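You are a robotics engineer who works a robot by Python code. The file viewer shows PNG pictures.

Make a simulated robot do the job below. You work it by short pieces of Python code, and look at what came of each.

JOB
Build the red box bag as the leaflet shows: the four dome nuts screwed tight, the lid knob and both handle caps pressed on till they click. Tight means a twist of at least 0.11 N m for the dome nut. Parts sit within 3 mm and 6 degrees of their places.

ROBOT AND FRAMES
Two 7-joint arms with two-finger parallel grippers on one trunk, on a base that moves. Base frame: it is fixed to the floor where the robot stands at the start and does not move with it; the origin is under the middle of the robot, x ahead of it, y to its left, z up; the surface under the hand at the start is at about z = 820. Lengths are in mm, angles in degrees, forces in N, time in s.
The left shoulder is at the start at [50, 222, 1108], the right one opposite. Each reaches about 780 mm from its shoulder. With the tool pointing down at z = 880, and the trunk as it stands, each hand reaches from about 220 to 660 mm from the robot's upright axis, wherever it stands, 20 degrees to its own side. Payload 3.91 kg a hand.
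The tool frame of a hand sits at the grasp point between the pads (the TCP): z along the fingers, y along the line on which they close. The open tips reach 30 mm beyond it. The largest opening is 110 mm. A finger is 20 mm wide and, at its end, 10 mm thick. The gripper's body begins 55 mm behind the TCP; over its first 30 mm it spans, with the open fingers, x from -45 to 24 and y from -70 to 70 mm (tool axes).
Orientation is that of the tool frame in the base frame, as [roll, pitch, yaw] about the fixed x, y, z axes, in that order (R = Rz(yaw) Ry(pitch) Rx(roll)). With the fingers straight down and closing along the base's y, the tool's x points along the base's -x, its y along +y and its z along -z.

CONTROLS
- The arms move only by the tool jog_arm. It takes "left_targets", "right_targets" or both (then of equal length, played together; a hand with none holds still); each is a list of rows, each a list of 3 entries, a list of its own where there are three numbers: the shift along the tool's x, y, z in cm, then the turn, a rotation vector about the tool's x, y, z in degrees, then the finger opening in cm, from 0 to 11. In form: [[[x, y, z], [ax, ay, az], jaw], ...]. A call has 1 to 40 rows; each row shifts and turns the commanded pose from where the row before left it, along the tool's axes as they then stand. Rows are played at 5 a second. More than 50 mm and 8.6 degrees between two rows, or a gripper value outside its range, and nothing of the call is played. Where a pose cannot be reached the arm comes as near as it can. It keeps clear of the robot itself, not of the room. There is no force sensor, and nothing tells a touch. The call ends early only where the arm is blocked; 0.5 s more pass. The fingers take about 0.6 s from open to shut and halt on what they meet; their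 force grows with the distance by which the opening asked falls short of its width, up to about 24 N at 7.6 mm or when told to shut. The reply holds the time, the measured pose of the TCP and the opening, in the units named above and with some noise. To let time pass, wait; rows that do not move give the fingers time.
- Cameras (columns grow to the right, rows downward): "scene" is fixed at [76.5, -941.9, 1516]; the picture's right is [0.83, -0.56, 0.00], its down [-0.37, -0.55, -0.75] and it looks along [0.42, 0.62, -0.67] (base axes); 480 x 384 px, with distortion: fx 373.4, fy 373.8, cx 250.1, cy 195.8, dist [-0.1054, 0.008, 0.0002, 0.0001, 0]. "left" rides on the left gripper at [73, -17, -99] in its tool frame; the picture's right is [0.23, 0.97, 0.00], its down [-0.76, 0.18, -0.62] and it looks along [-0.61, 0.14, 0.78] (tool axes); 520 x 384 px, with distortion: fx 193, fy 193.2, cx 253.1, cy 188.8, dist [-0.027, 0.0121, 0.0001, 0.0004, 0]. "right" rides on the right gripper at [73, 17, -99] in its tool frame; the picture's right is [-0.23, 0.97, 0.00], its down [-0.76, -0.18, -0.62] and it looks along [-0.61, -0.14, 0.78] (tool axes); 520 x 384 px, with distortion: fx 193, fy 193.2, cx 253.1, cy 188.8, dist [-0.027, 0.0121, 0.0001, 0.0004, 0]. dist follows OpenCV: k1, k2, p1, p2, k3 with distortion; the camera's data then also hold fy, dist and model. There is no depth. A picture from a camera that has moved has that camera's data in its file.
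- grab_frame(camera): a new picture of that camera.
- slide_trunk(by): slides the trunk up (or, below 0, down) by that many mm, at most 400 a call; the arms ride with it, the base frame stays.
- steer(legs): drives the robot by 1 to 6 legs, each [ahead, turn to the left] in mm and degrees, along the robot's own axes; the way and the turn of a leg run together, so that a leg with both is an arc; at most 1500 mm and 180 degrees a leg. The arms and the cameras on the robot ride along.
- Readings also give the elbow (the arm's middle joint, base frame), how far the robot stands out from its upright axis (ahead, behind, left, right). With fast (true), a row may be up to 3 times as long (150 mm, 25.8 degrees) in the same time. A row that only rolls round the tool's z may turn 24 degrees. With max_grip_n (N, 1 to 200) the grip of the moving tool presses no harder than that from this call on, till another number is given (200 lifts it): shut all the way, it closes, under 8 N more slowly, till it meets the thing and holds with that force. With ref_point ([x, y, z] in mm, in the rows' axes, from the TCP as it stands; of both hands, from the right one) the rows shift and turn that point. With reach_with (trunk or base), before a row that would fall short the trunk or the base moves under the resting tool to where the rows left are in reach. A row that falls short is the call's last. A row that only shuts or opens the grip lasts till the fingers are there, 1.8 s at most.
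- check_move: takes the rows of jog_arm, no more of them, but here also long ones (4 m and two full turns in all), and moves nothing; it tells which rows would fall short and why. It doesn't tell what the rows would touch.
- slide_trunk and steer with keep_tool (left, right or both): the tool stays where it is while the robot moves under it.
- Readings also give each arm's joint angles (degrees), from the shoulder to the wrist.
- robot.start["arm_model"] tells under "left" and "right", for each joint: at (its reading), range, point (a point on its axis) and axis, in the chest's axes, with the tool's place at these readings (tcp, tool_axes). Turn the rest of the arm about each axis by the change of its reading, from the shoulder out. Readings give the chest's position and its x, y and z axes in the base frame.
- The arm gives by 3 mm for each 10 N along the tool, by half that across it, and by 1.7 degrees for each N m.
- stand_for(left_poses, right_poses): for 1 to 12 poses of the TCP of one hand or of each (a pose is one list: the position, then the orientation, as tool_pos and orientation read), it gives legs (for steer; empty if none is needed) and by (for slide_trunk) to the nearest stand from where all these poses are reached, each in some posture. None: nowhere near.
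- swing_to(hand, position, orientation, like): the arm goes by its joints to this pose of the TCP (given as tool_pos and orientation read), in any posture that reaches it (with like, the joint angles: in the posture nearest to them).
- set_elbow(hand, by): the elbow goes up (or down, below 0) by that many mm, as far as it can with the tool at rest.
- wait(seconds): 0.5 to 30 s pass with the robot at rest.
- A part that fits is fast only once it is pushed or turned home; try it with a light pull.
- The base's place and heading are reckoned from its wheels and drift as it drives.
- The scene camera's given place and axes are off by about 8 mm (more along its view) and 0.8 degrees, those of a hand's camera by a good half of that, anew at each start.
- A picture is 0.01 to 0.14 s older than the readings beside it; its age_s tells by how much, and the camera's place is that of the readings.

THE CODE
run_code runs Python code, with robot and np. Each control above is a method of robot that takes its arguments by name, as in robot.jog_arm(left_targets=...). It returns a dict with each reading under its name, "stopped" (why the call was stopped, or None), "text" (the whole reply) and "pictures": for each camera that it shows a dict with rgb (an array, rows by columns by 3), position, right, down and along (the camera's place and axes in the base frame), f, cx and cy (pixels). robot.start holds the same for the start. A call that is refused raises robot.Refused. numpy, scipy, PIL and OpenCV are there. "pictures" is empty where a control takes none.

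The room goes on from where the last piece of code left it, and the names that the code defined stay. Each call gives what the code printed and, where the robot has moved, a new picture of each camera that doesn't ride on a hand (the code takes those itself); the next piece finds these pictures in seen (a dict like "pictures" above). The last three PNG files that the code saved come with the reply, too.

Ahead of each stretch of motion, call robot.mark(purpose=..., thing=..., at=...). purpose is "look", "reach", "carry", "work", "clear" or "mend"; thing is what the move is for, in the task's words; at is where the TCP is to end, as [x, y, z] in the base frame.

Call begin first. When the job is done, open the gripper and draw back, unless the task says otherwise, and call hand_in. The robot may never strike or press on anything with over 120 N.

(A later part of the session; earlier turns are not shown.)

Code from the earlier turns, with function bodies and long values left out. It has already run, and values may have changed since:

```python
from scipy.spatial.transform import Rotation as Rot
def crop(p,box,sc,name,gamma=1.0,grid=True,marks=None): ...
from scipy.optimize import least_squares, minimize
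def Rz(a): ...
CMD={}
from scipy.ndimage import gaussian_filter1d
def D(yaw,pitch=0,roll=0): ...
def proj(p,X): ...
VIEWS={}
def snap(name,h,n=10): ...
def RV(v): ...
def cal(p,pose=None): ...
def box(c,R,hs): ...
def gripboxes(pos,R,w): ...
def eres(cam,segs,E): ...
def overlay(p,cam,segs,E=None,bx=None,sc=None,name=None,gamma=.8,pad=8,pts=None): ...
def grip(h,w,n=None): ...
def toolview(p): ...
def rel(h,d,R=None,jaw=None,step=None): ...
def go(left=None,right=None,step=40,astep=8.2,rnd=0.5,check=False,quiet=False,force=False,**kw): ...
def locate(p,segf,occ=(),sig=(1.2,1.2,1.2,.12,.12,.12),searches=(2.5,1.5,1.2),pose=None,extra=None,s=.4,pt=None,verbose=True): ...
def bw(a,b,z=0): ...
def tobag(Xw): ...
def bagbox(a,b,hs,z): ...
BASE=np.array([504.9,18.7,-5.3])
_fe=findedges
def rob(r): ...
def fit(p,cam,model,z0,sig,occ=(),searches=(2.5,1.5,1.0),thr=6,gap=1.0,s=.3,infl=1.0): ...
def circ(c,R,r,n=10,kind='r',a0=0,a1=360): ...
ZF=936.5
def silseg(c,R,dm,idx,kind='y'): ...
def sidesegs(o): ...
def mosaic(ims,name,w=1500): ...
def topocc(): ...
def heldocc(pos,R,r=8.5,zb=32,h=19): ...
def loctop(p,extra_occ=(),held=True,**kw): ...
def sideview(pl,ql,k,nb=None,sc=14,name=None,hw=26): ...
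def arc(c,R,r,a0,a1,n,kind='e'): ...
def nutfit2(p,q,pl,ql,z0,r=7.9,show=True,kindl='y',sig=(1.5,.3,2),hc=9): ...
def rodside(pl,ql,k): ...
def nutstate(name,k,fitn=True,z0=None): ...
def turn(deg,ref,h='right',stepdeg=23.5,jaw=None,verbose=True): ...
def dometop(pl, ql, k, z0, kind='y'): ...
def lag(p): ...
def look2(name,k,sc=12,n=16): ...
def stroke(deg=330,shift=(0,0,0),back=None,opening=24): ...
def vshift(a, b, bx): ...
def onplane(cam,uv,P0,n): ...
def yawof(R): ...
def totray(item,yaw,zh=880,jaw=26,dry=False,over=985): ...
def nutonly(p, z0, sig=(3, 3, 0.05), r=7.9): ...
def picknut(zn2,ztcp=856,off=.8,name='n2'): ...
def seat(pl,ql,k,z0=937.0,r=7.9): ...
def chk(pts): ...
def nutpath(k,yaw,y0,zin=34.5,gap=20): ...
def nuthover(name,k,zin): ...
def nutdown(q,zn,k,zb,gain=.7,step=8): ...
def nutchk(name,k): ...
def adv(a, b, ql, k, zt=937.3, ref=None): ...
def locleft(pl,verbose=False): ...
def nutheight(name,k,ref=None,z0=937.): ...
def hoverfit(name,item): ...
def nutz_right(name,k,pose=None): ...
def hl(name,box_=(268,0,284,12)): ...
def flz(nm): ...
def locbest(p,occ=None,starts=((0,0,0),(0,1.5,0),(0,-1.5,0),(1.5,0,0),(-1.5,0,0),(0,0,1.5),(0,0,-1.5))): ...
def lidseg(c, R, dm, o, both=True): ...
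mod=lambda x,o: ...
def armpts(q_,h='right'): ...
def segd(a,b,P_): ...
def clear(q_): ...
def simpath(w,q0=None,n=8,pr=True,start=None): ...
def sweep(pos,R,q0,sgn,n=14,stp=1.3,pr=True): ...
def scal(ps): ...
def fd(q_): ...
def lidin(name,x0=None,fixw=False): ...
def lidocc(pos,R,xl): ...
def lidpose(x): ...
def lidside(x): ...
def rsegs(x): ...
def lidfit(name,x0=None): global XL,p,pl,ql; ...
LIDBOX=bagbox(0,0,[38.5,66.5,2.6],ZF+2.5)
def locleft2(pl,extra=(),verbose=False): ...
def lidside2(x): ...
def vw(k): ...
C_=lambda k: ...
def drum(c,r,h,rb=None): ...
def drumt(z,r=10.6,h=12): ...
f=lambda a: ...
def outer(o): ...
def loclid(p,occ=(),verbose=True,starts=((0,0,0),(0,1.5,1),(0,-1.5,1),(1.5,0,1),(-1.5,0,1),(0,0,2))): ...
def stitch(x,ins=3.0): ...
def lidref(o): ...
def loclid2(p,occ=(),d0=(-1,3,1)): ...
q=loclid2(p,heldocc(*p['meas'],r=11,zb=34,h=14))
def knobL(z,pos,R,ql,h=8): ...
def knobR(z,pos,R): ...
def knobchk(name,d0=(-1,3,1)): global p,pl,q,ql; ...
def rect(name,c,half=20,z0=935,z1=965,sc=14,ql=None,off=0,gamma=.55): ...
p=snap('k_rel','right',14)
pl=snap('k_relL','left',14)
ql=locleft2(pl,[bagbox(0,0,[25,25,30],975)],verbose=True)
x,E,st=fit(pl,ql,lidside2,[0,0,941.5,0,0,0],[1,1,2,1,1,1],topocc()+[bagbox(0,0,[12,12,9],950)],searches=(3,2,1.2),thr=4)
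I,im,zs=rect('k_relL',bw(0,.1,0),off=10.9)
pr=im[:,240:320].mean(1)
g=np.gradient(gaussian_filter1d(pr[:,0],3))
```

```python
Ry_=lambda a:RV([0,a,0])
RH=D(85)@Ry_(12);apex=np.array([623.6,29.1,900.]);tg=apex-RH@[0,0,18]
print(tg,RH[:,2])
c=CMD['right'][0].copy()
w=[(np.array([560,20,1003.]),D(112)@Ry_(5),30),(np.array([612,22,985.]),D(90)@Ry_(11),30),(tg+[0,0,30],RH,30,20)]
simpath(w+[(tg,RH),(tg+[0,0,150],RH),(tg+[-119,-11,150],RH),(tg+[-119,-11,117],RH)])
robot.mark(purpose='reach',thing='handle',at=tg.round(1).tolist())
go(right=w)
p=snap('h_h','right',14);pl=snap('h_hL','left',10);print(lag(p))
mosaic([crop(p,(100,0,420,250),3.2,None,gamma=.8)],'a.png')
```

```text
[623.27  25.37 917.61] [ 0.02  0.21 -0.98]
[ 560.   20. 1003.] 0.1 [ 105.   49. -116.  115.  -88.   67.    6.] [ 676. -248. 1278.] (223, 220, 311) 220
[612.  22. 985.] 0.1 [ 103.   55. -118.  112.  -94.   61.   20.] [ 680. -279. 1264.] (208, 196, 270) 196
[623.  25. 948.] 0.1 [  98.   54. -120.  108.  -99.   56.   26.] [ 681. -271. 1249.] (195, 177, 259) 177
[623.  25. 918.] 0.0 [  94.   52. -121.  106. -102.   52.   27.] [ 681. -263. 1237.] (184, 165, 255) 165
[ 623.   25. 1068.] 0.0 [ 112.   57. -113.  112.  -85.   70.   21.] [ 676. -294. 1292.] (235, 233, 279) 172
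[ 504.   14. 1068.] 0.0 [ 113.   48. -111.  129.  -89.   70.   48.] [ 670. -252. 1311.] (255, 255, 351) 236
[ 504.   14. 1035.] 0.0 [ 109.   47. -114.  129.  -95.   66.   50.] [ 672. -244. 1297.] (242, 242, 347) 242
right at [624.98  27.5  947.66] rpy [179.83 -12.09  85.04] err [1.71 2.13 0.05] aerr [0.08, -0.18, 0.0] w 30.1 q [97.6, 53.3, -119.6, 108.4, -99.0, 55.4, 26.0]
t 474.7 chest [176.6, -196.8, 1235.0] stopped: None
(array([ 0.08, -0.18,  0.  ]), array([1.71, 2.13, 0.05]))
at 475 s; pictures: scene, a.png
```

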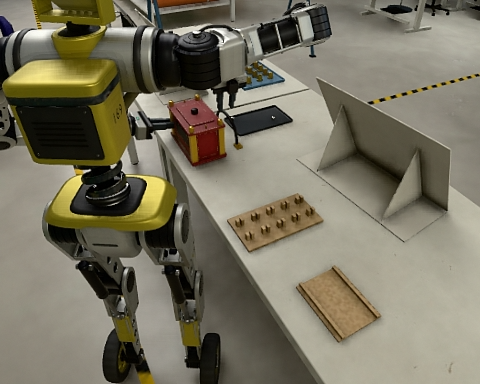

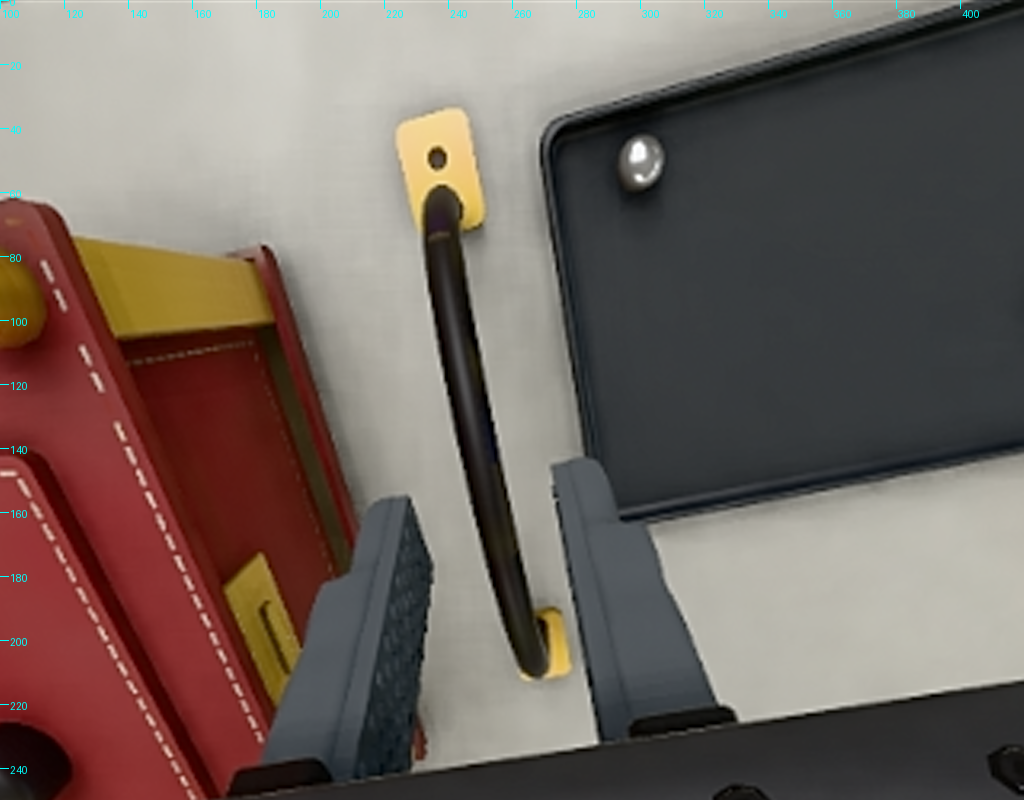

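```python
def hsegs(c,R,hd,o,tube=True,feet=(1,-1)):
    a,bo,bi,t,hr,X0,H,n_,tr=hd;L=lambda *v:c+R@np.array(v,float);l=(o-c)@R;S_=[]
    for s_ in feet:
        x0,x1=s_*(90-bi),s_*(90+bo)
        for sy in (-1,1): z_=0 if sy*l[1]>a else t;S_.append((L(x0+s_*4,sy*a,z_),L(x1-s_*4,sy*a,z_),'y'))
        z_=0 if s_*l[0]>90+bo else t;S_.append((L(x1,-a+4,z_),L(x1,a-4,z_),'y'))
        z_=0 if s_*l[0]<90-bi else t;S_.append((L(x0,-a+4,z_),L(x0,a-4,z_),'y'))
        S_+=circ(L(s_*90,0,t),R,hr,8,'y')
    if tube:
        th=np.radians(np.linspace(6,174,29));P_=[L(X0*np.sign(np.cos(u))*abs(np.cos(u))**n_,0,t+H*np.sin(u)**n_) for u in th]
        S_+=[(P_[i],P_[i+1],float(tr)) for i in range(len(P_)-1)]
    return S_
def hocc(c,R,hd):
    a,bo,bi,t,hr,X0,H,n_,tr=hd;th=np.radians(np.linspace(0,180,50))
    return [box(c+R@[X0*np.sign(np.cos(u))*abs(np.cos(u))**n_,0,t+H*abs(np.sin(u))**n_],R,[tr*.85]*3) for u in th]
def hedges(pp,cam,c,R,hd,occ,se):
    sg=hsegs(c,R,hd,cam['position']);E1=_fe(pp,cam,sg[:24],occ+hocc(c,R,hd),se,6,1.0,.8);E2=_fe(pp,cam,sg[24:],occ,se,5,2.5,5.)
    if len(E2): E2[:,0]+=24
    return np.r_[E1,E2]
BAGOCC=[bagbox(0,0,[58,103,62],880)]+topocc()+[bagbox(0,0,[12,12,9],950)]
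vs=['h_h','l_h3','l_h4','l_rel','k_h2','k_rel','n4_e','n4_t3','n4_t6','l_h0']
cams={k:cal(VIEWS[k],((VIEWS[k]['meas'][0]+VIEWS[k]['cmd'][0])/2,VIEWS[k]['meas'][1])) for k in vs[:-1]};vs=vs[:-1]
x0=np.r_[623.6,29.1,819,85, 11,11,19,3.5,2.7,78,77,1.0,4.6,np.zeros(3*len(vs))];sg0=np.r_[3,3,.7,1.5, 2,2,3,1,.5,3,3,.3,.01,np.full(3*len(vs),1.3)];x=x0.copy()
def camk(x,i): cm=dict(cams[vs[i]]);cm['position']=cm['position']+x[13+3*i:16+3*i];return cm
for se in (5,3,2,1.2):
    dat=[hedges(VIEWS[k],camk(x,i),x[:3],Rz(x[3]),x[4:13],BAGOCC+gripboxes(*VIEWS[k]['meas'],VIEWS[k]['w']),se) for i,k in enumerate(vs)]
    f=lambda x:np.concatenate([eres(camk(x,i),hsegs(x[:3],Rz(x[3]),x[4:13],cams[vs[i]]['position']),E) for i,E in enumerate(dat)])
    x=least_squares(lambda x:np.r_[rob(f(x)/.4),(x-x0)/sg0],x,max_nfev=12).x
    print(x[:16].round(2),[len(E) for E in dat],np.median(np.abs(f(x))).round(2))
XH=x.copy();HDm=x[4:13].copy()
ims=[]
for i in (0,2,4,6,7):
    I=overlay(VIEWS[vs[i]],camk(x,i),hsegs(x[:3],Rz(x[3]),x[4:13],cams[vs[i]]['position']),dat[i],None,4,None);ims.append(I)
mosaic(ims,'a.png')
```

```text
[623.04  28.62 819.4   84.66  11.21  11.35  19.69   2.24   2.48  79.38  73.7    0.91   4.6   -0.01  -0.03  -0.43] [161, 89, 80, 74, 27, 22, 98, 83, 80] 0.16
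[623.12  28.78 818.79  84.7   11.17  11.38  19.78   2.68   2.63  79.01  73.89   0.89   4.6    0.04   0.15  -0.68] [158, 87, 84, 77, 26, 24, 98, 81, 80] 0.15
[623.15  28.96 818.62  84.7   11.16  11.34  20.     2.98   2.62  79.45  73.74   0.89   4.6    0.07   0.24  -0.37] [158, 87, 82, 75, 26, 22, 97, 83, 82] 0.12
[623.08  29.04 818.74  84.7   11.15  11.37  20.14   2.95   2.64  80.    73.8    0.9    4.6    0.     0.32  -0.25] [158, 85, 84, 76, 25, 23, 97, 82, 81] 0.12
at 475 s; pictures: a.png
```

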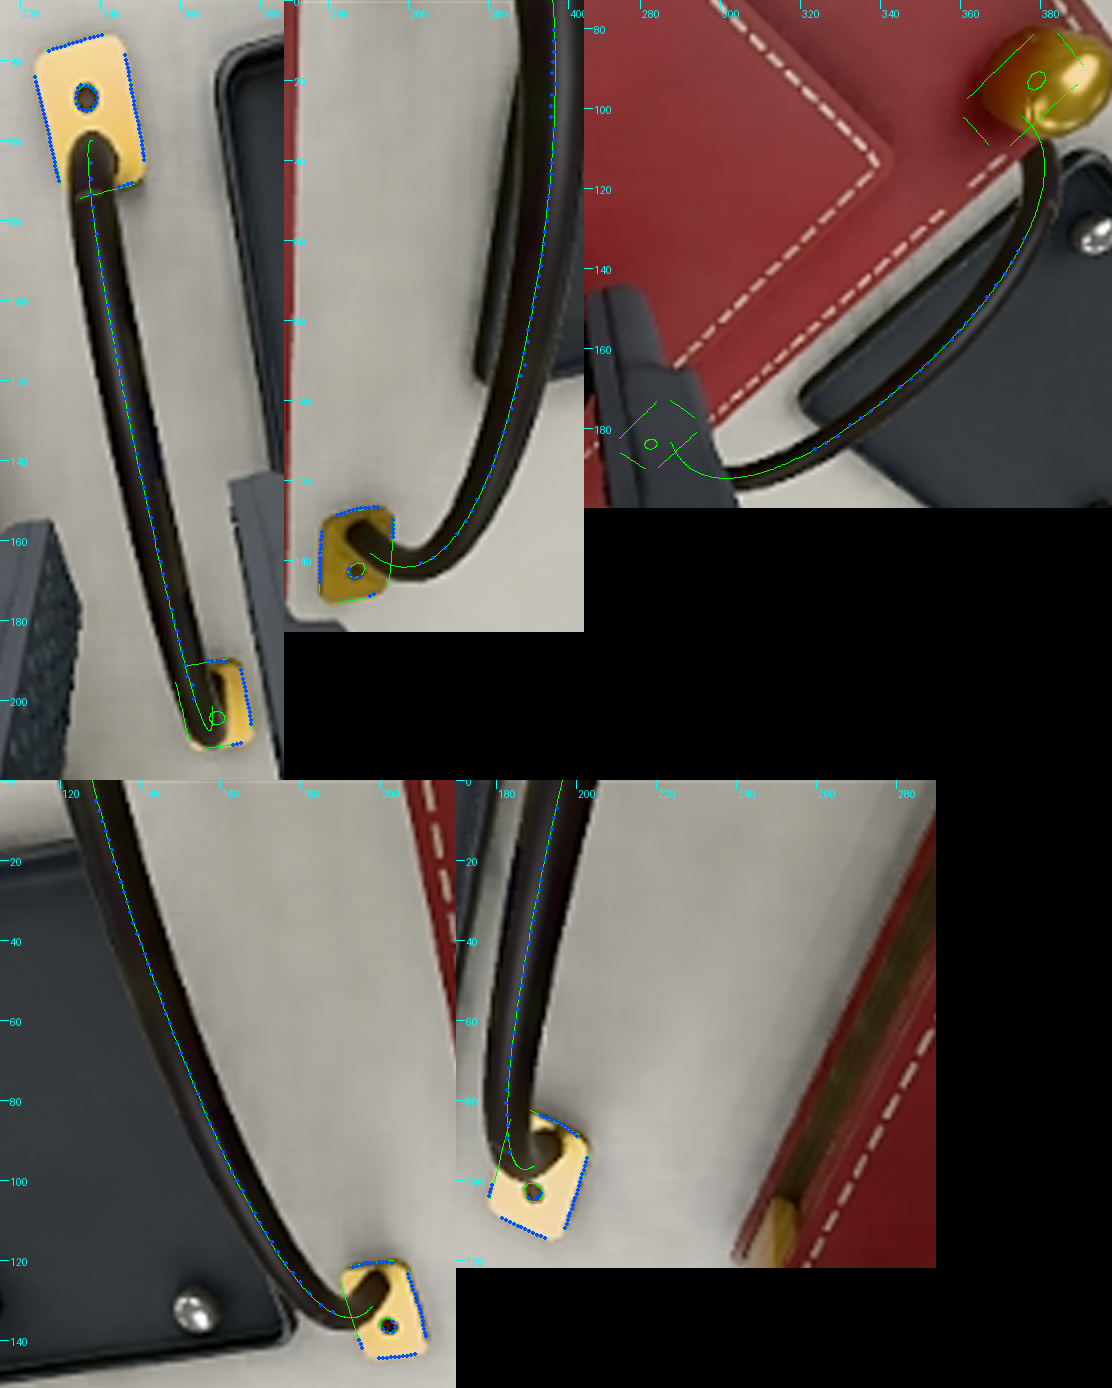

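```python
pos=(p['meas'][0]+p['cmd'][0])/2+XH[13:16];Rm=p['meas'][1]
apex=XH[:3]+[0,0,HDm[3]+HDm[6]];at=(apex-pos)@Rm;print(apex,at)
RH2=RV([0,0,-.3])@RH
tg=CMD['right'][0]+(apex-(pos+Rm@[0,-.15,18]))*[.85,.85,1];print(tg)
go(right=[(np.r_[tg[:2]+[0,-.5],tg[2]+16],RH2,26),(tg,RH2,22)],step=12,rnd=0)
def handin(name,x0=None,sig=(2,2,2,.5,.5,.7),pp=None,occ=()):
    p=pp or snap(name,'right',14);tv=toolview(p);R0h=(D(85)@Ry_(12)).T@Rz(85)
    x0=np.r_[np.array([0,0,18.])-R0h@[0,0,HDm[3]+HDm[6]],0,0,0] if x0 is None else np.array(x0);x=x0.copy();Rf=lambda x:RV(x[3:6])@R0h
    for se in (4,2.5,1.5,1.0):
        E=hedges(p,tv,x[:3],Rf(x),HDm,gripboxes(np.zeros(3),np.eye(3),p['w'])+list(occ),se)
        x=least_squares(lambda x:np.r_[rob(eres(tv,hsegs(x[:3],Rf(x),HDm,tv['position']),E)/.4),(x-x0)/np.array(sig)],x).x
    print(name,'handle in tool',x.round(2),'apex',(x[:3]+Rf(x)@[0,0,HDm[3]+HDm[6]]).round(2),len(E),np.median(np.abs(eres(tv,hsegs(x[:3],Rf(x),HDm,tv['position']),E))).round(2),'w',p['w'])
    return p,x,Rf(x),overlay(p,tv,hsegs(x[:3],Rf(x),HDm,tv['position']),E,(190,20,320,240),4.2,None)
p,xh,Rh,I1=handin('h_o');print(lag(p))
mosaic([I1],'a.png')
```

```text
[623.08  29.04 895.5 ] [-8.73 -1.39 51.19]
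[622.19  24.11 913.32]
right at [623.    25.06 913.67] rpy [179.97 -12.01  85.02] err [0.81 0.94 0.35] aerr [0.0, -0.03, 0.31] w 21.9 q [93.7, 51.3, -121.7, 106.0, -102.6, 51.0, 27.9]
t 475.8 chest [176.8, -197.1, 1235.3] stopped: None
h_o handle in tool [-16.21   0.13  93.26   0.23   0.19   0.33] apex [-0.49  0.53 18.13] 148 0.11 w 21.9
(array([ 0.  , -0.03,  0.31]), array([0.81, 0.94, 0.35]))
at 476 s; pictures: scene, a.png
```

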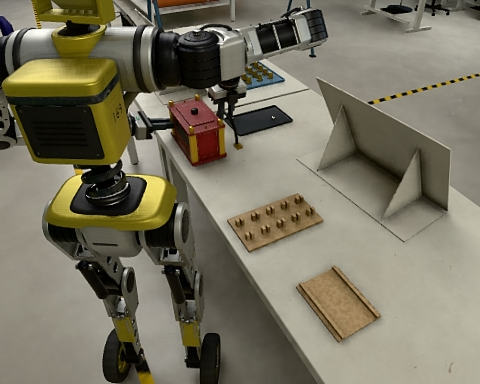

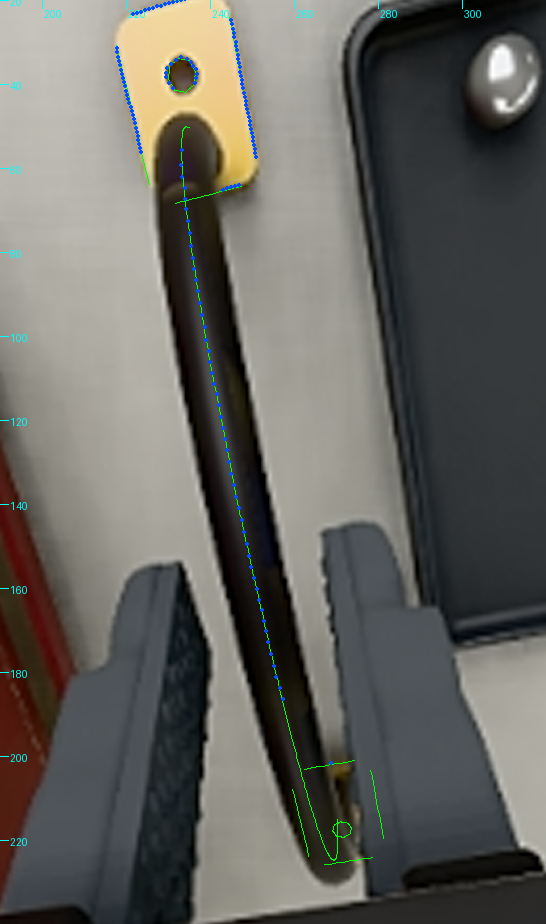

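```python
grip('right',0,10)
p,xs,Rh,I1=handin('h_s',xh)
robot.mark(purpose='carry',thing='handle',at=[504,14,1031])
go(right=[rel('right',[0,0,4]),rel('right',[0,0,22])],step=9,rnd=0)
p,xh,Rh,I2=handin('h_up',xs);print(lag(p))
mosaic([I1,I2],'a.png')
```

```text
right at [621.44  24.34 912.69] rpy [179.86 -11.95  84.73] err [-0.75  0.23 -0.63] aerr [-0.06, -0.13, 0.0] w 9.3 q [93.6, 51.3, -121.7, 106.1, -102.8, 51.1, 28.3]
t 476.7 chest [176.8, -197.1, 1235.2] stopped: None
h_s handle in tool [-16.09  -0.12  92.75  -0.05  -0.06  -0.08] apex [-0.06 -0.22 17.69] 127 0.1 w 9.3
right at [622.22  24.81 935.15] rpy [179.79 -11.98  84.67] err [ 0.03  0.7  -0.18] aerr [-0.04, -0.21, -0.07] w 9.2 q [96.2, 52.7, -120.5, 108.1, -100.8, 53.9, 27.5]
t 477.7 chest [176.8, -197.1, 1235.2] stopped: None
h_up handle in tool [-16.05  -0.08  92.8   -0.07  -0.25  -0.13] apex [ 0.24 -0.21 17.79] 125 0.1 w 9.2
(array([-0.04, -0.21, -0.07]), array([ 0.03,  0.7 , -0.18]))
at 478 s; pictures: scene, a.png
```

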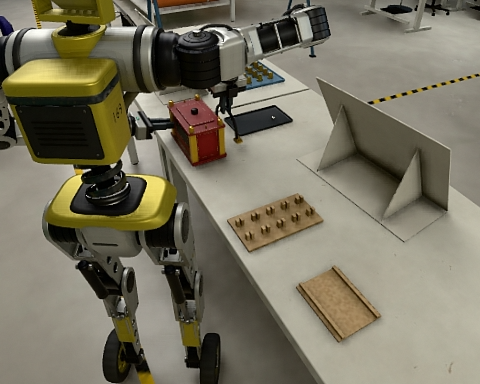

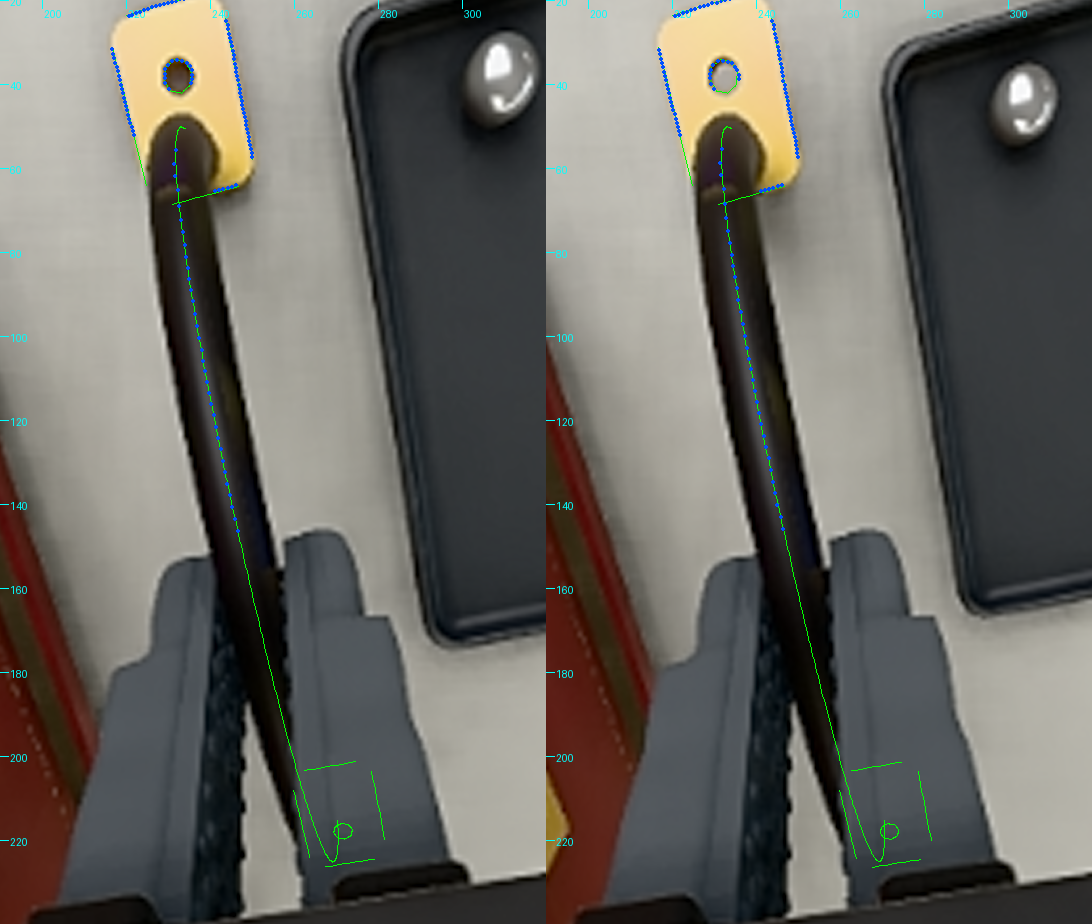

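```python
RH3=RV([0,0,-.55])@RH2
c=CMD['right'][0].copy();th=bw(0,0,958.5)-RH3@xh[:3]-[-.6,2.8,.3];print(th)
w=[(np.r_[c[0]-2,c[1]-1,1040],None,None,32),(np.r_[c[0]-22,c[1]-3,1068],None,None,26),(np.r_[th[0]+12,th[1]+1,1068],RH3,None,30),(th,RH3,None,10)]
go(right=w,rnd=.4)
p=snap('h_h2','right',16);pl=snap('h_h2L','left',16);print(lag(p))
mosaic([crop(p,(130,0,380,250),2.8,None,gamma=.8),crop(pl,(240,0,520,140),5.3,None,gamma=.65)],'a.png')
```

```text
[ 505.11   12.01 1052.31]
right at [ 505.72   14.04 1053.68] rpy [-179.89  -12.27   84.08] err [0.61 2.03 1.37] aerr [0.28, 0.08, -0.05] w 9.2 q [112.5, 47.5, -113.6, 129.8, -92.1, 67.4, 50.7]
t 480.2 chest [175.8, -196.8, 1233.9] stopped: None
(array([ 0.28,  0.08, -0.05]), array([0.61, 2.03, 1.37]))
at 480 s; pictures: scene, a.png
```

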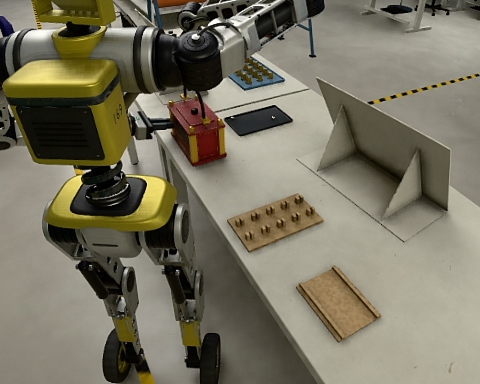

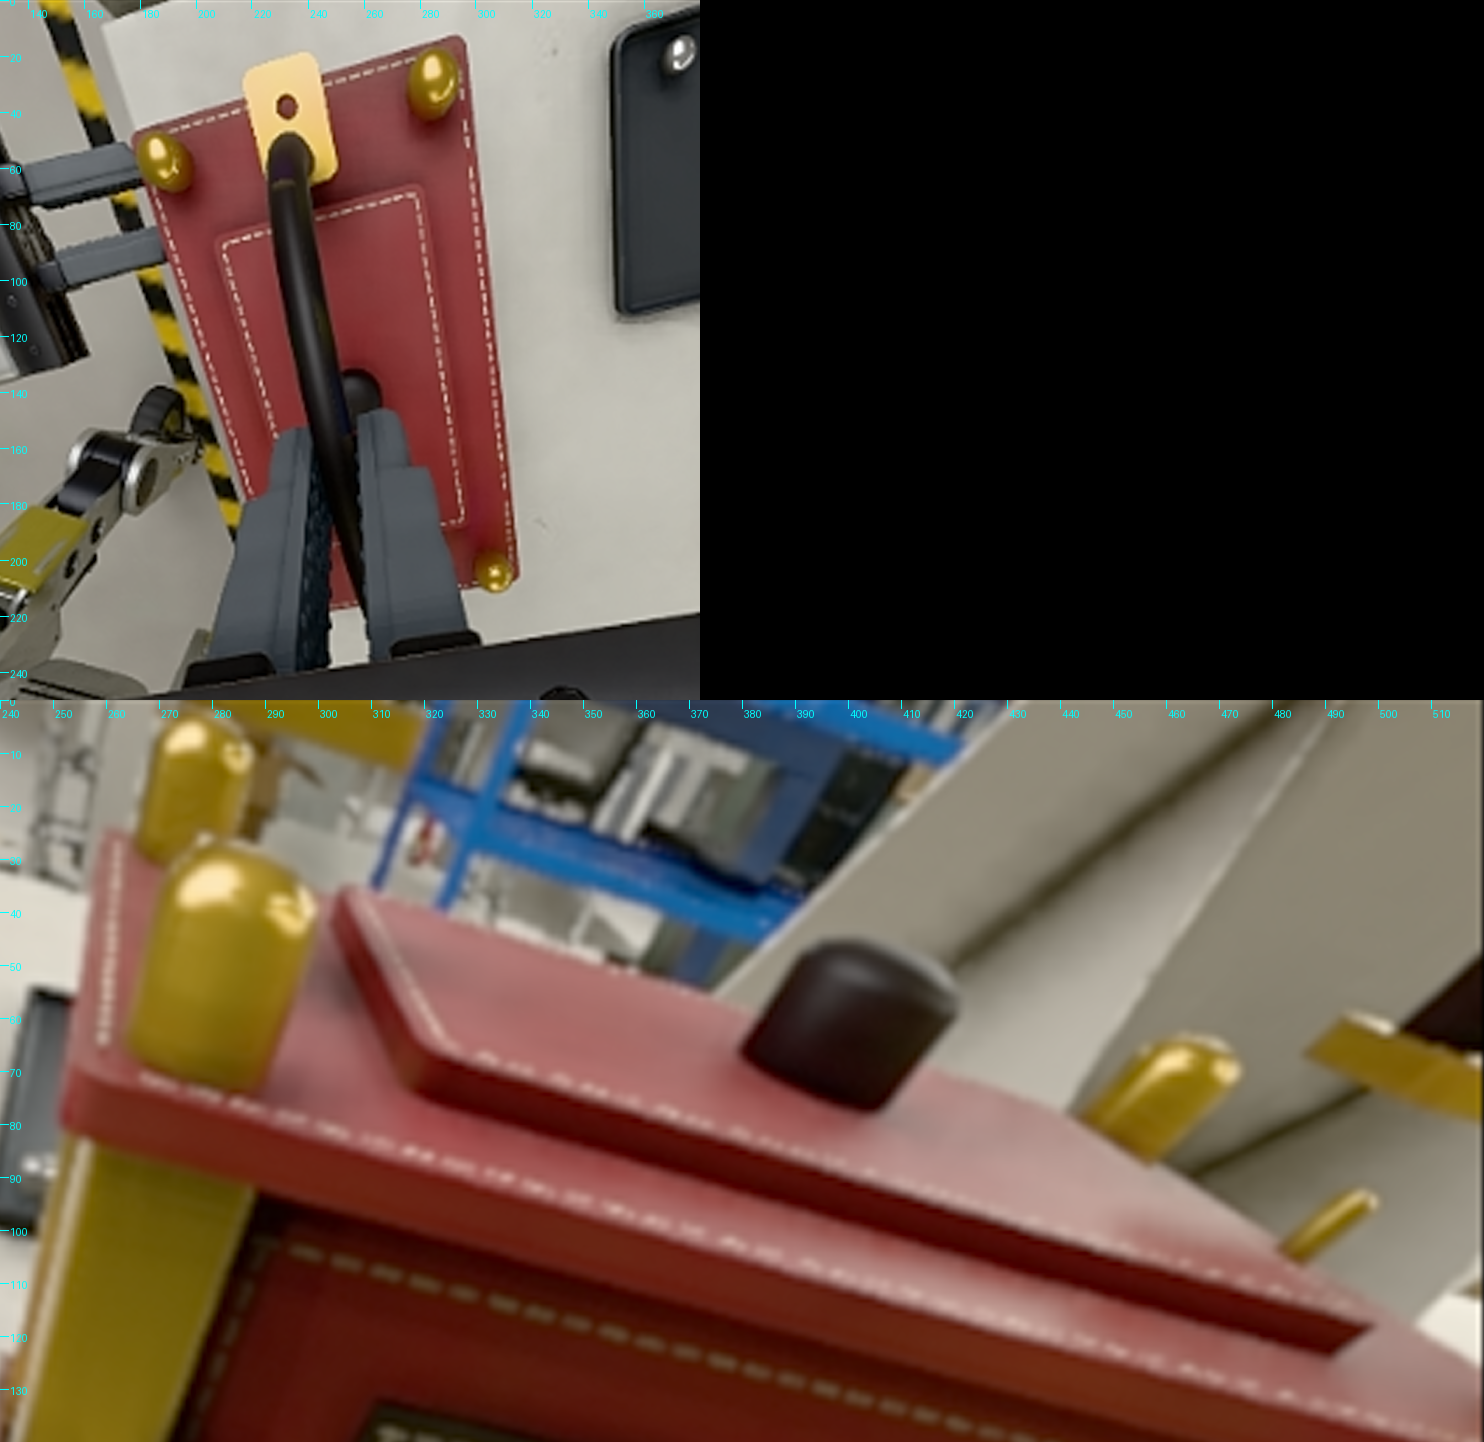

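```python
def hfootL(c,R,o):
    a,bo,bi,t=HDm[:4];a-=.15;L=lambda *v:c+R@np.array(v,float);S_=[]
    for s_ in (1,-1):
        x0,x1=s_*(90-bi),s_*(90+bo)
        S_+=[(L(x0+s_*3,a,0),L(x1-s_*3,a,0),'y')]
    S_+=[(L(-(90-bi),a-3,0),L(-(90-bi),-a+3,0),'y')]
    return S_
def hchk(name,fresh=True,d0=(-.6,2.8,.3),useL=False):
    global p,pl,q,ql,xh,Rh
    if fresh: p=snap(name,'right',16);pl=snap(name+'L','left',16)
    pos0=p['cmd'][0]+d0;Rm=p['meas'][1];c=pos0+Rm@xh[:3];Rw=Rm@Rh
    occ=hocc(c,Rw,HDm)+[box(c+Rw@[s_*86,0,1.5],Rw,[17,12.5,2]) for s_ in (-1,1)]+[bagbox(0,0,[12,12,9],950)]
    best=None
    for dd in ((0,0,0),(0,1.5,0),(0,-1.5,0),(1.5,0,0),(-1.5,0,0),(0,0,2)):
        q=locate(p,outer,topocc()+[LIDBOX]+occ,sig=(2.5,2.5,2.5,.12,.12,.4),searches=(2.5,1.5,1.0),pose=(pos0+dd,RV([0,0,.4])@Rm),verbose=False)
        sc=(np.abs(eres(q,q['sg'],q['E']))<.3).sum()
        if best is None or sc>best[0]: best=(sc,q)
    sc,q=best;pos,R=q['pose'];print('hand',sc,len(q['E']),'pose-cmd',(pos-p['cmd'][0]).round(2),np.degrees(Rot.from_matrix(R@Rm.T).as_rotvec()).round(2),lag(p))
    _,x2,R2,I=handin(name,xh,sig=(1,1,.4,.3,.15,.3),pp=p)
    c=pos+R@x2[:3];Rw=R@R2;hp=[tobag(c+Rw@[s_*90,0,0])[0] for s_ in (1,-1)];print('holes in bag',np.round(hp,2).tolist(),'tilt',np.degrees(Rot.from_matrix(Rw@Rz(BASE[2]+90).T).as_rotvec()).round(2))
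    ql=locleft2(pl,[bagbox(0,0,[25,25,30],975)]+occ)
    stu=[(bw(0,s_*90,ZF),bw(0,s_*90,947.5),'e') for s_ in (1,-1)];hl_=[(c+Rw@[s_*90,0,-4],c+Rw@[s_*90,0,0],'e') for s_ in (1,-1)]
    sgR=hsegs(c,Rw,HDm,q['position'],tube=False)
    mosaic([overlay(p,q,q['sg']+sgR+stu+circ(bw(0,90,947),np.eye(3),2,10,'e'),q['E'],(160,0,330,230),3.2,None),overlay(p,q,sgR+stu+circ(bw(0,90,947),np.eye(3),2,10,'e'),None,(210,12,256,72),12,None,gamma=1),
            overlay(pl,ql,hfootL(c,Rw,ql['position'])+stu+hl_,None,(250,0,330,62),9,None,gamma=.65),overlay(pl,ql,hfootL(c,Rw,ql['position'])+stu+hl_,None,(455,55,520,118),9,None,gamma=.65)],'a.png')
    return np.array(hp),x2,R2
hp,x2,R2=hchk('h_h2',fresh=False)
ims=[]
for k,s_ in (('n4_e',1),('k_h2',1),('n1_r0',1),('n3_t5b',-1),('n3_t6b',-1),('n3_rel2',-1)):
    v=VIEWS[k];qq=(loclid2(v,heldocc(*v['meas'],r=11,zb=34,h=14)) if k=='k_h2' else locbest(v)[1]);u=proj(qq,[bw(0,s_*90,942)])[0]
    ims.append(overlay(v,qq,circ(bw(0,s_*90,946.8),np.eye(3),2,12,'e')+circ(bw(0,s_*90,ZF),np.eye(3),2,12,'e'),None,(int(u[0]-12),int(u[1]-12),int(u[0]+12),int(u[1]+12)),15,None))
mosaic(ims,'b.png',1100)
```

```text
hand 121 121 pose-cmd [-0.38  2.8   1.3 ] [-0.02  0.    0.39] (array([ 0.28,  0.08, -0.05]), array([0.61, 2.03, 1.37]))
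h_h2 handle in tool [-16.11  -0.01  92.49  -0.13  -0.2   -0.16] apex [ 0.11 -0.23 17.47] 126 0.1 w 9.2
holes in bag [[-0.01, 90.29, 959.87], [0.22, -89.71, 959.74]] tilt [ 0.04 -0.06  0.07]
loclid2 308 310 pose-cmd [-1.32  3.92  0.67] [ 0.1  -0.07  0.43] bag [[ -0.92   3.32 997.67]]
at 480 s; pictures: a.png, b.png
```

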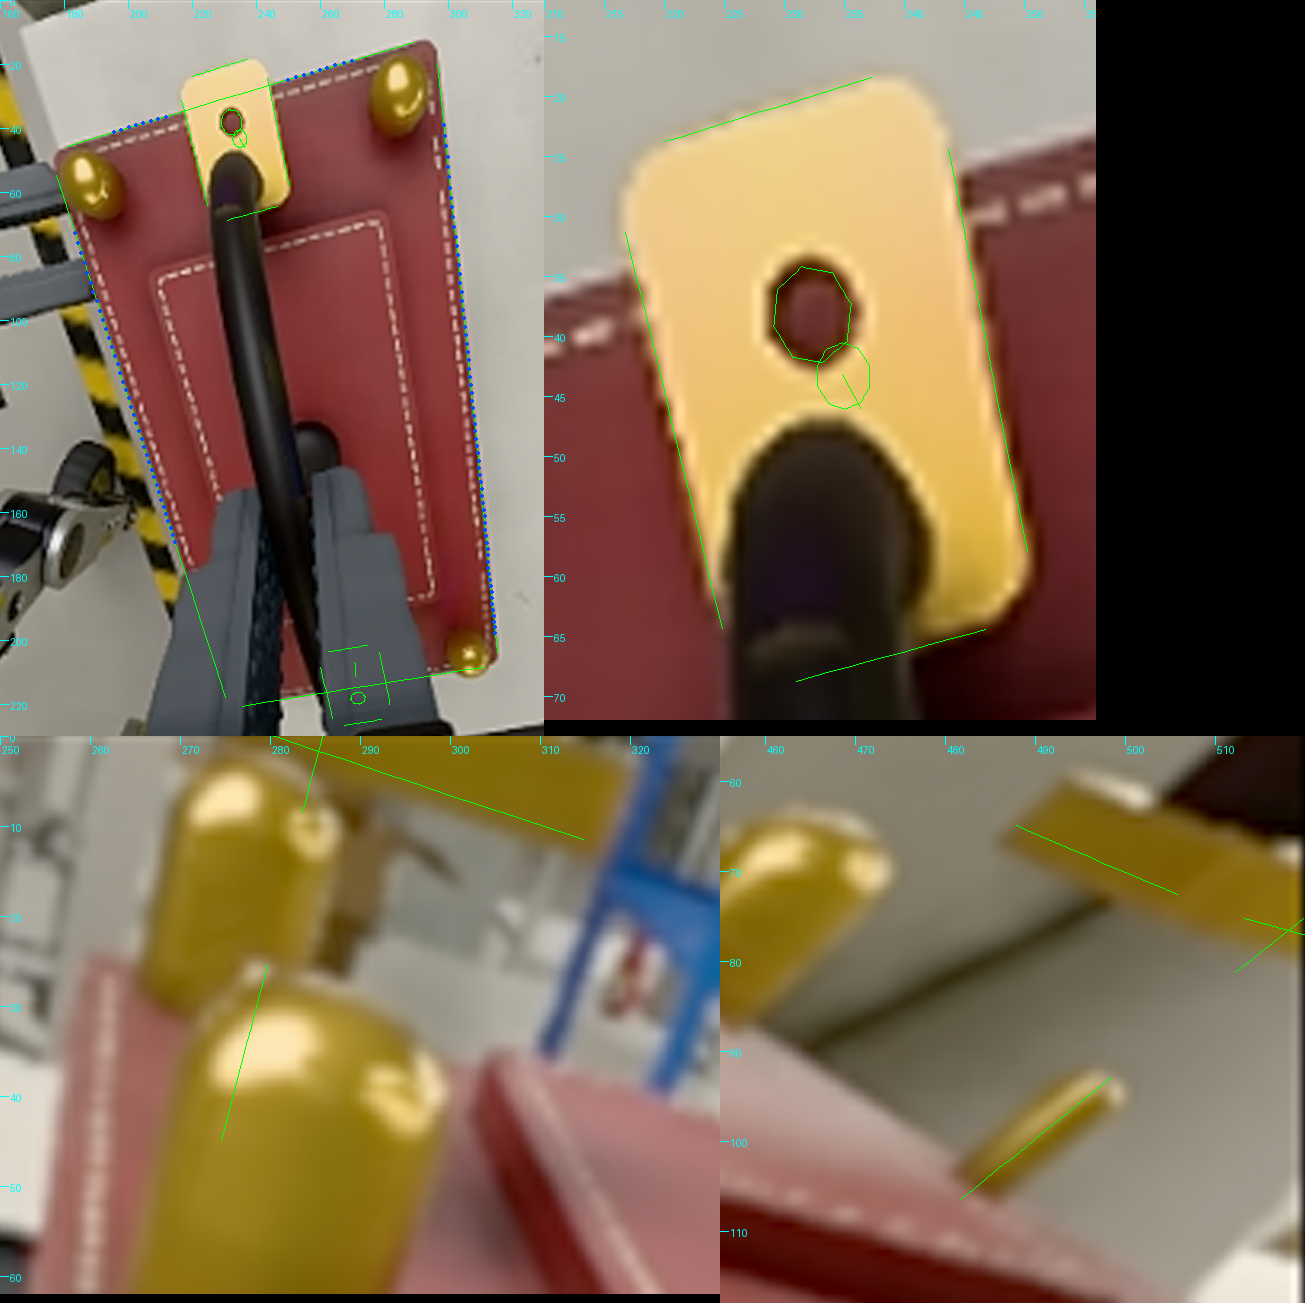

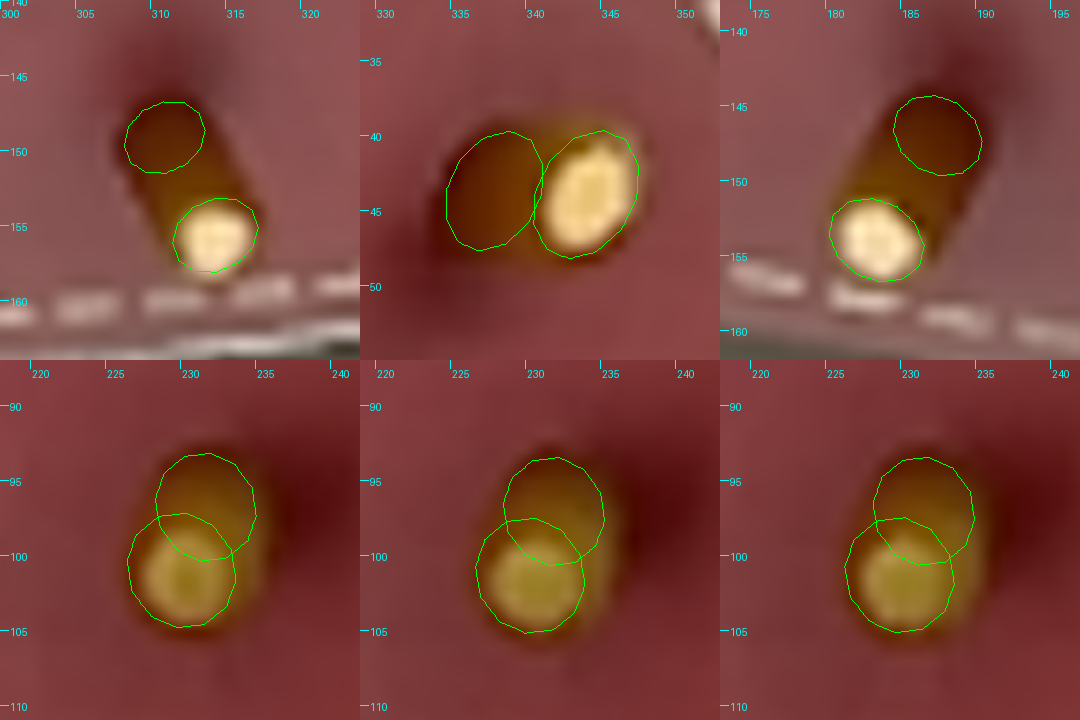

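```python
go(right=[rel('right',[0,-.1,-5]),rel('right',[0,-.1,-10.0])],step=5,rnd=0)
hp,x2,R2=hchk('h_d')
```

```text
right at [ 505.25   12.54 1042.4 ] rpy [-179.83  -12.27   84.13] err [0.14 0.62 0.09] aerr [0.29, 0.14, 0.02] w 9.2 q [111.0, 47.4, -114.5, 129.7, -94.2, 66.4, 51.3]
t 481.2 chest [175.8, -196.8, 1233.9] stopped: None
hand 122 124 pose-cmd [-0.13  2.9   0.6 ] [-0.02 -0.    0.34] (array([0.29, 0.14, 0.02]), array([0.14, 0.62, 0.09]))
h_d handle in tool [-16.1   -0.05  92.52  -0.09  -0.2   -0.11] apex [ 0.12 -0.19 17.5 ] 126 0.11 w 9.2
holes in bag [[0.12, 90.35, 949.17], [0.29, -89.65, 949.0]] tilt [0.06 0.05 0.05]
at 481 s; pictures: scene, a.png
```

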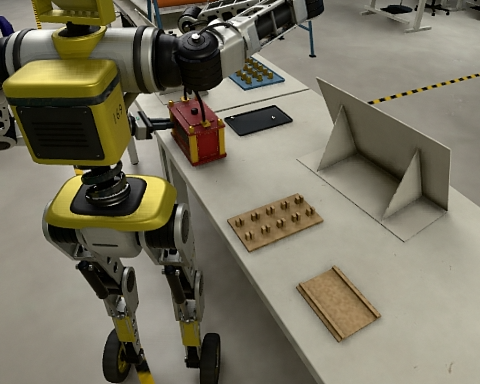

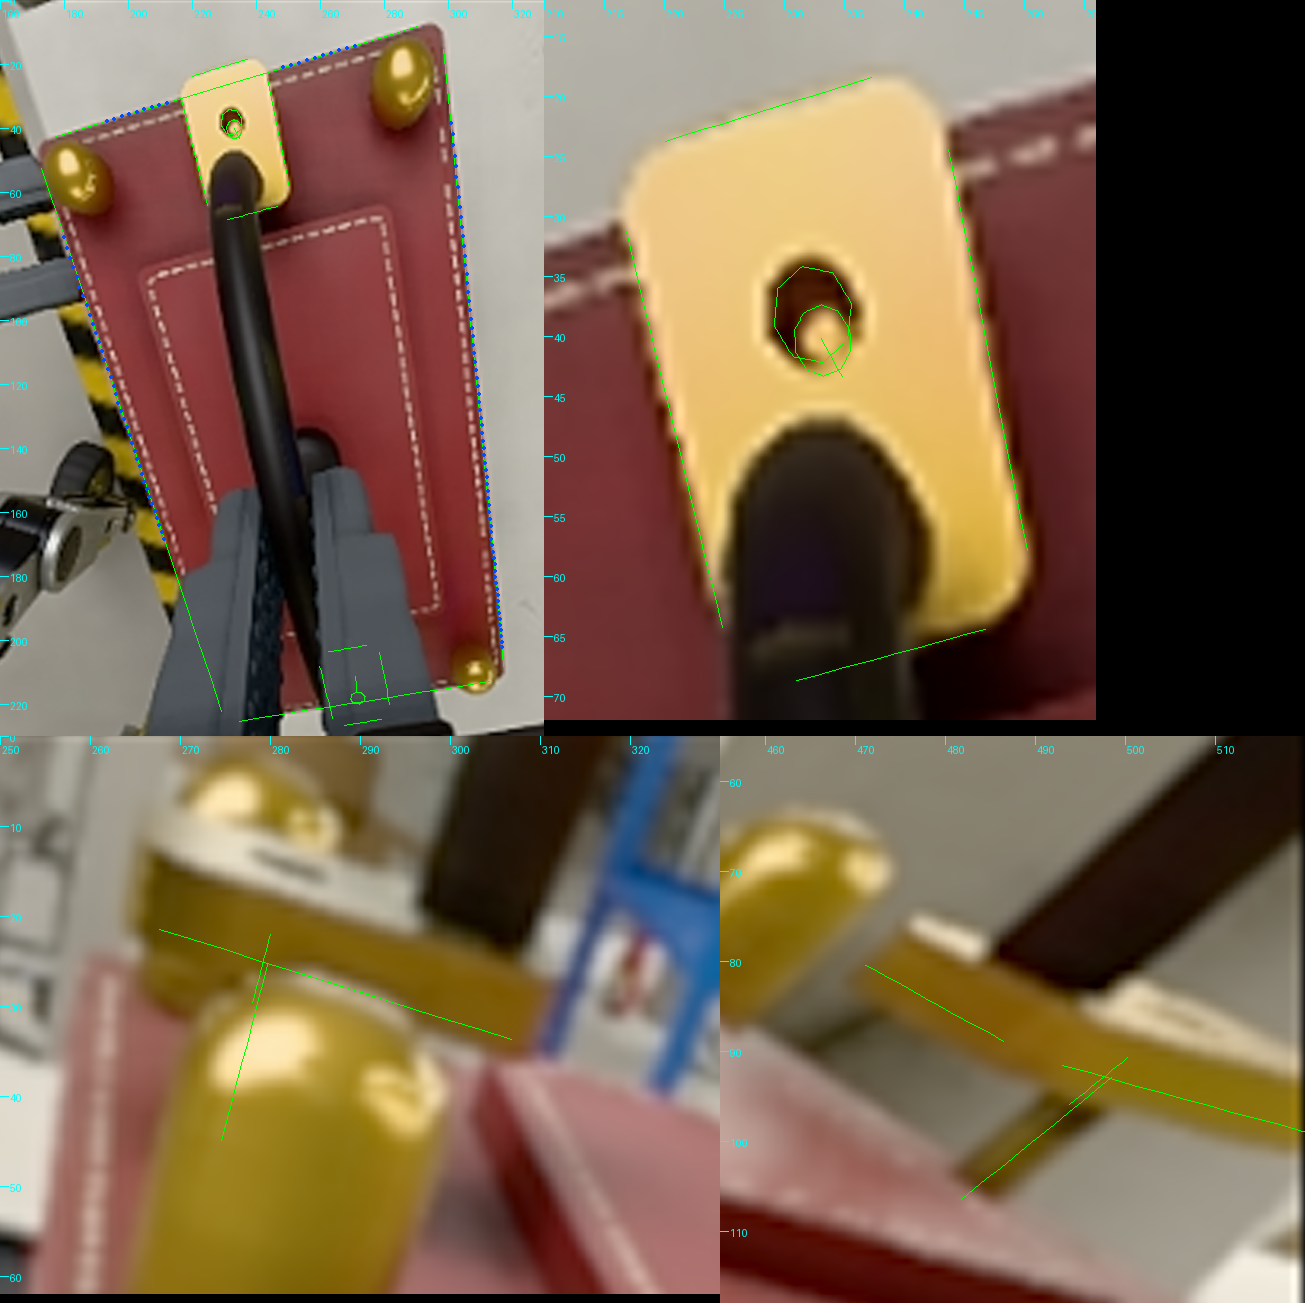

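```python
go(right=[rel('right',[-.2,-.35,-1.0]),rel('right',[-.2,-.35,-5.0])],step=1.7,rnd=0)
hp,x2,R2=hchk('h_e')
```

```text
right at [ 505.05   11.29 1035.41] rpy [-179.94  -12.21   84.15] err [ 0.14 -0.27 -1.89] aerr [0.22, 0.03, 0.02] w 9.2 q [110.3, 47.3, -114.9, 129.9, -95.4, 66.0, 51.8]
t 482.3 chest [175.8, -196.8, 1233.9] stopped: None
hand 115 126 pose-cmd [-0.45  2.62  0.63] [0.01 0.01 0.38] (array([0.22, 0.03, 0.02]), array([ 0.14, -0.27, -1.89]))
h_e handle in tool [-16.07  -0.04  92.53  -0.11  -0.21  -0.12] apex [ 0.17 -0.21 17.52] 126 0.12 w 9.2
holes in bag [[-0.2, 89.66, 944.12], [0.06, -90.34, 944.09]] tilt [ 0.   -0.07  0.08]
at 482 s; pictures: scene, a.png
```

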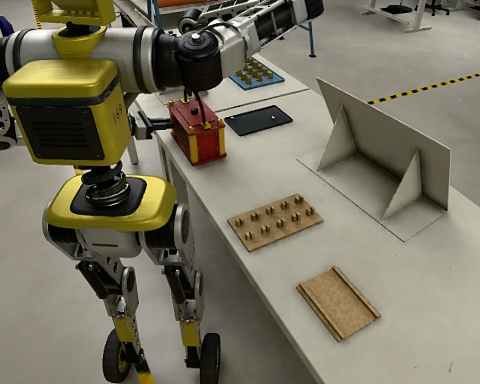

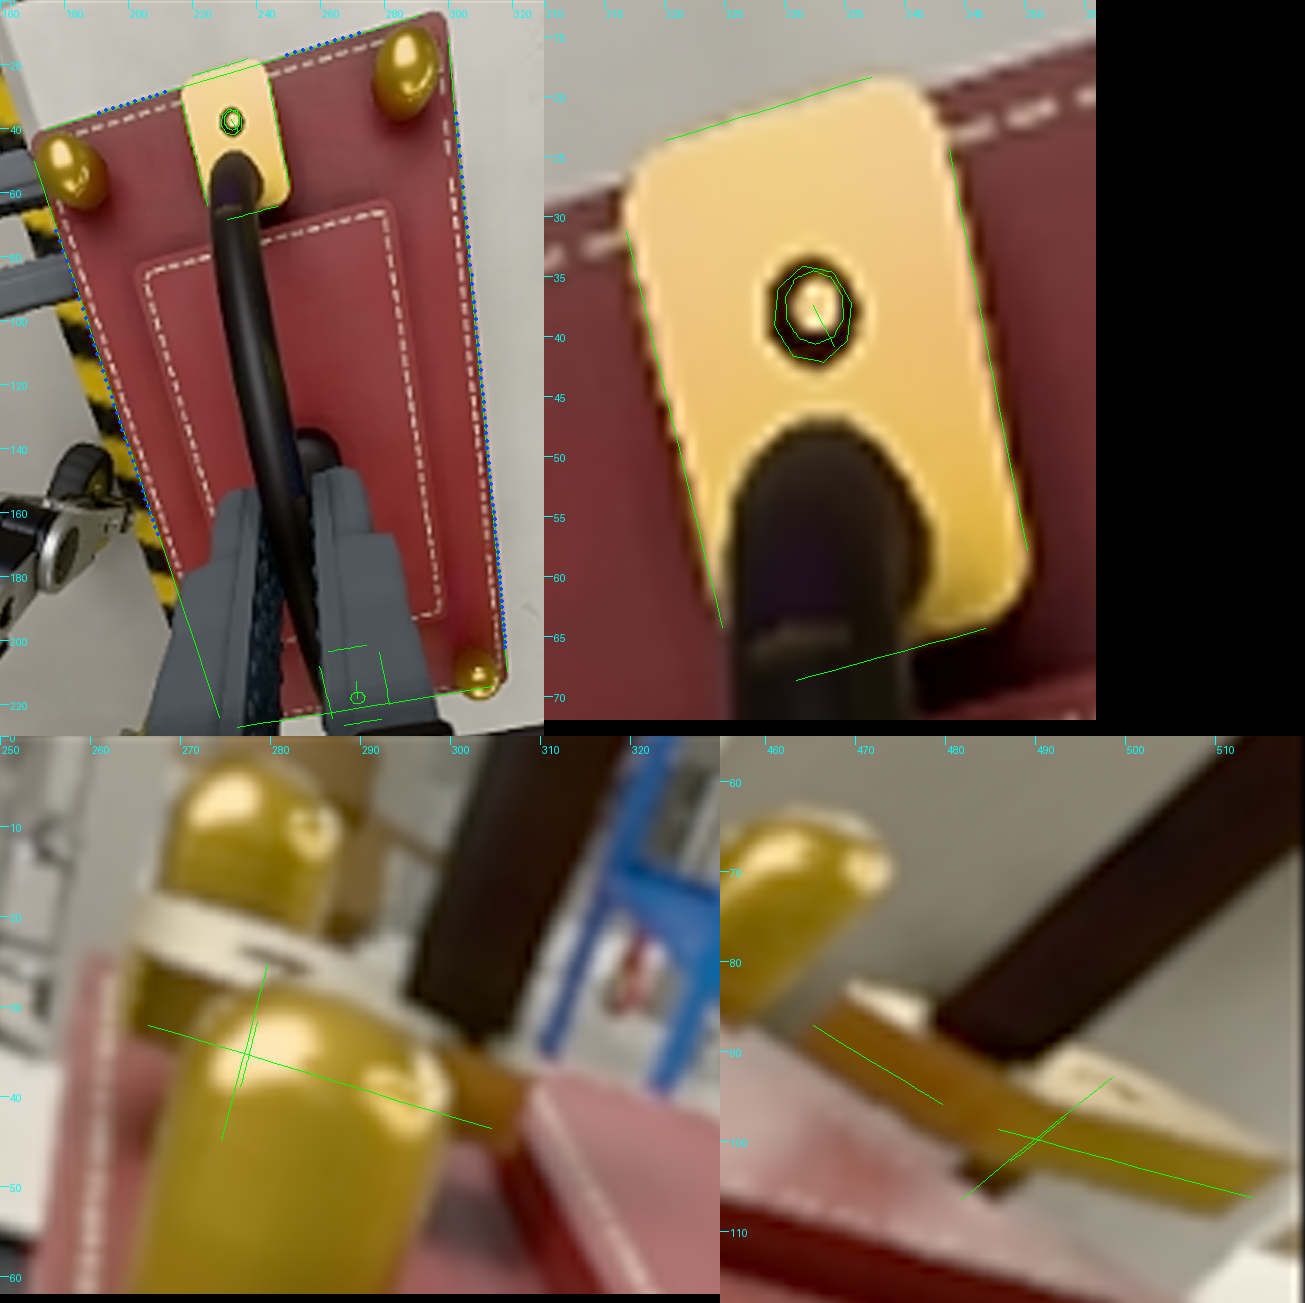

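```python
go(right=[rel('right',[0,.1,-6.5])],step=2.2,rnd=0)
hp,x2,R2=hchk('h_f')
```

```text
right at [ 505.91   12.72 1030.47] rpy [-179.8   -12.19   84.04] err [ 1.    1.06 -0.33] aerr [0.21, 0.18, -0.06] w 9.2 q [109.4, 47.2, -115.3, 129.7, -96.5, 65.5, 52.0]
t 483.2 chest [175.8, -196.8, 1233.9] stopped: None
hand 126 129 pose-cmd [0.32 3.13 1.01] [ 0.01 -0.    0.43] (array([ 0.21,  0.18, -0.06]), array([ 1.  ,  1.06, -0.33]))
h_f handle in tool [-16.37   0.02  92.52  -0.12  -0.21  -0.16] apex [-0.14 -0.18 17.5 ] 121 0.11 w 9.2
holes in bag [[0.31, 90.01, 937.92], [0.63, -89.99, 937.93]] tilt [0.   0.05 0.1 ]
at 483 s; pictures: scene, a.png
```

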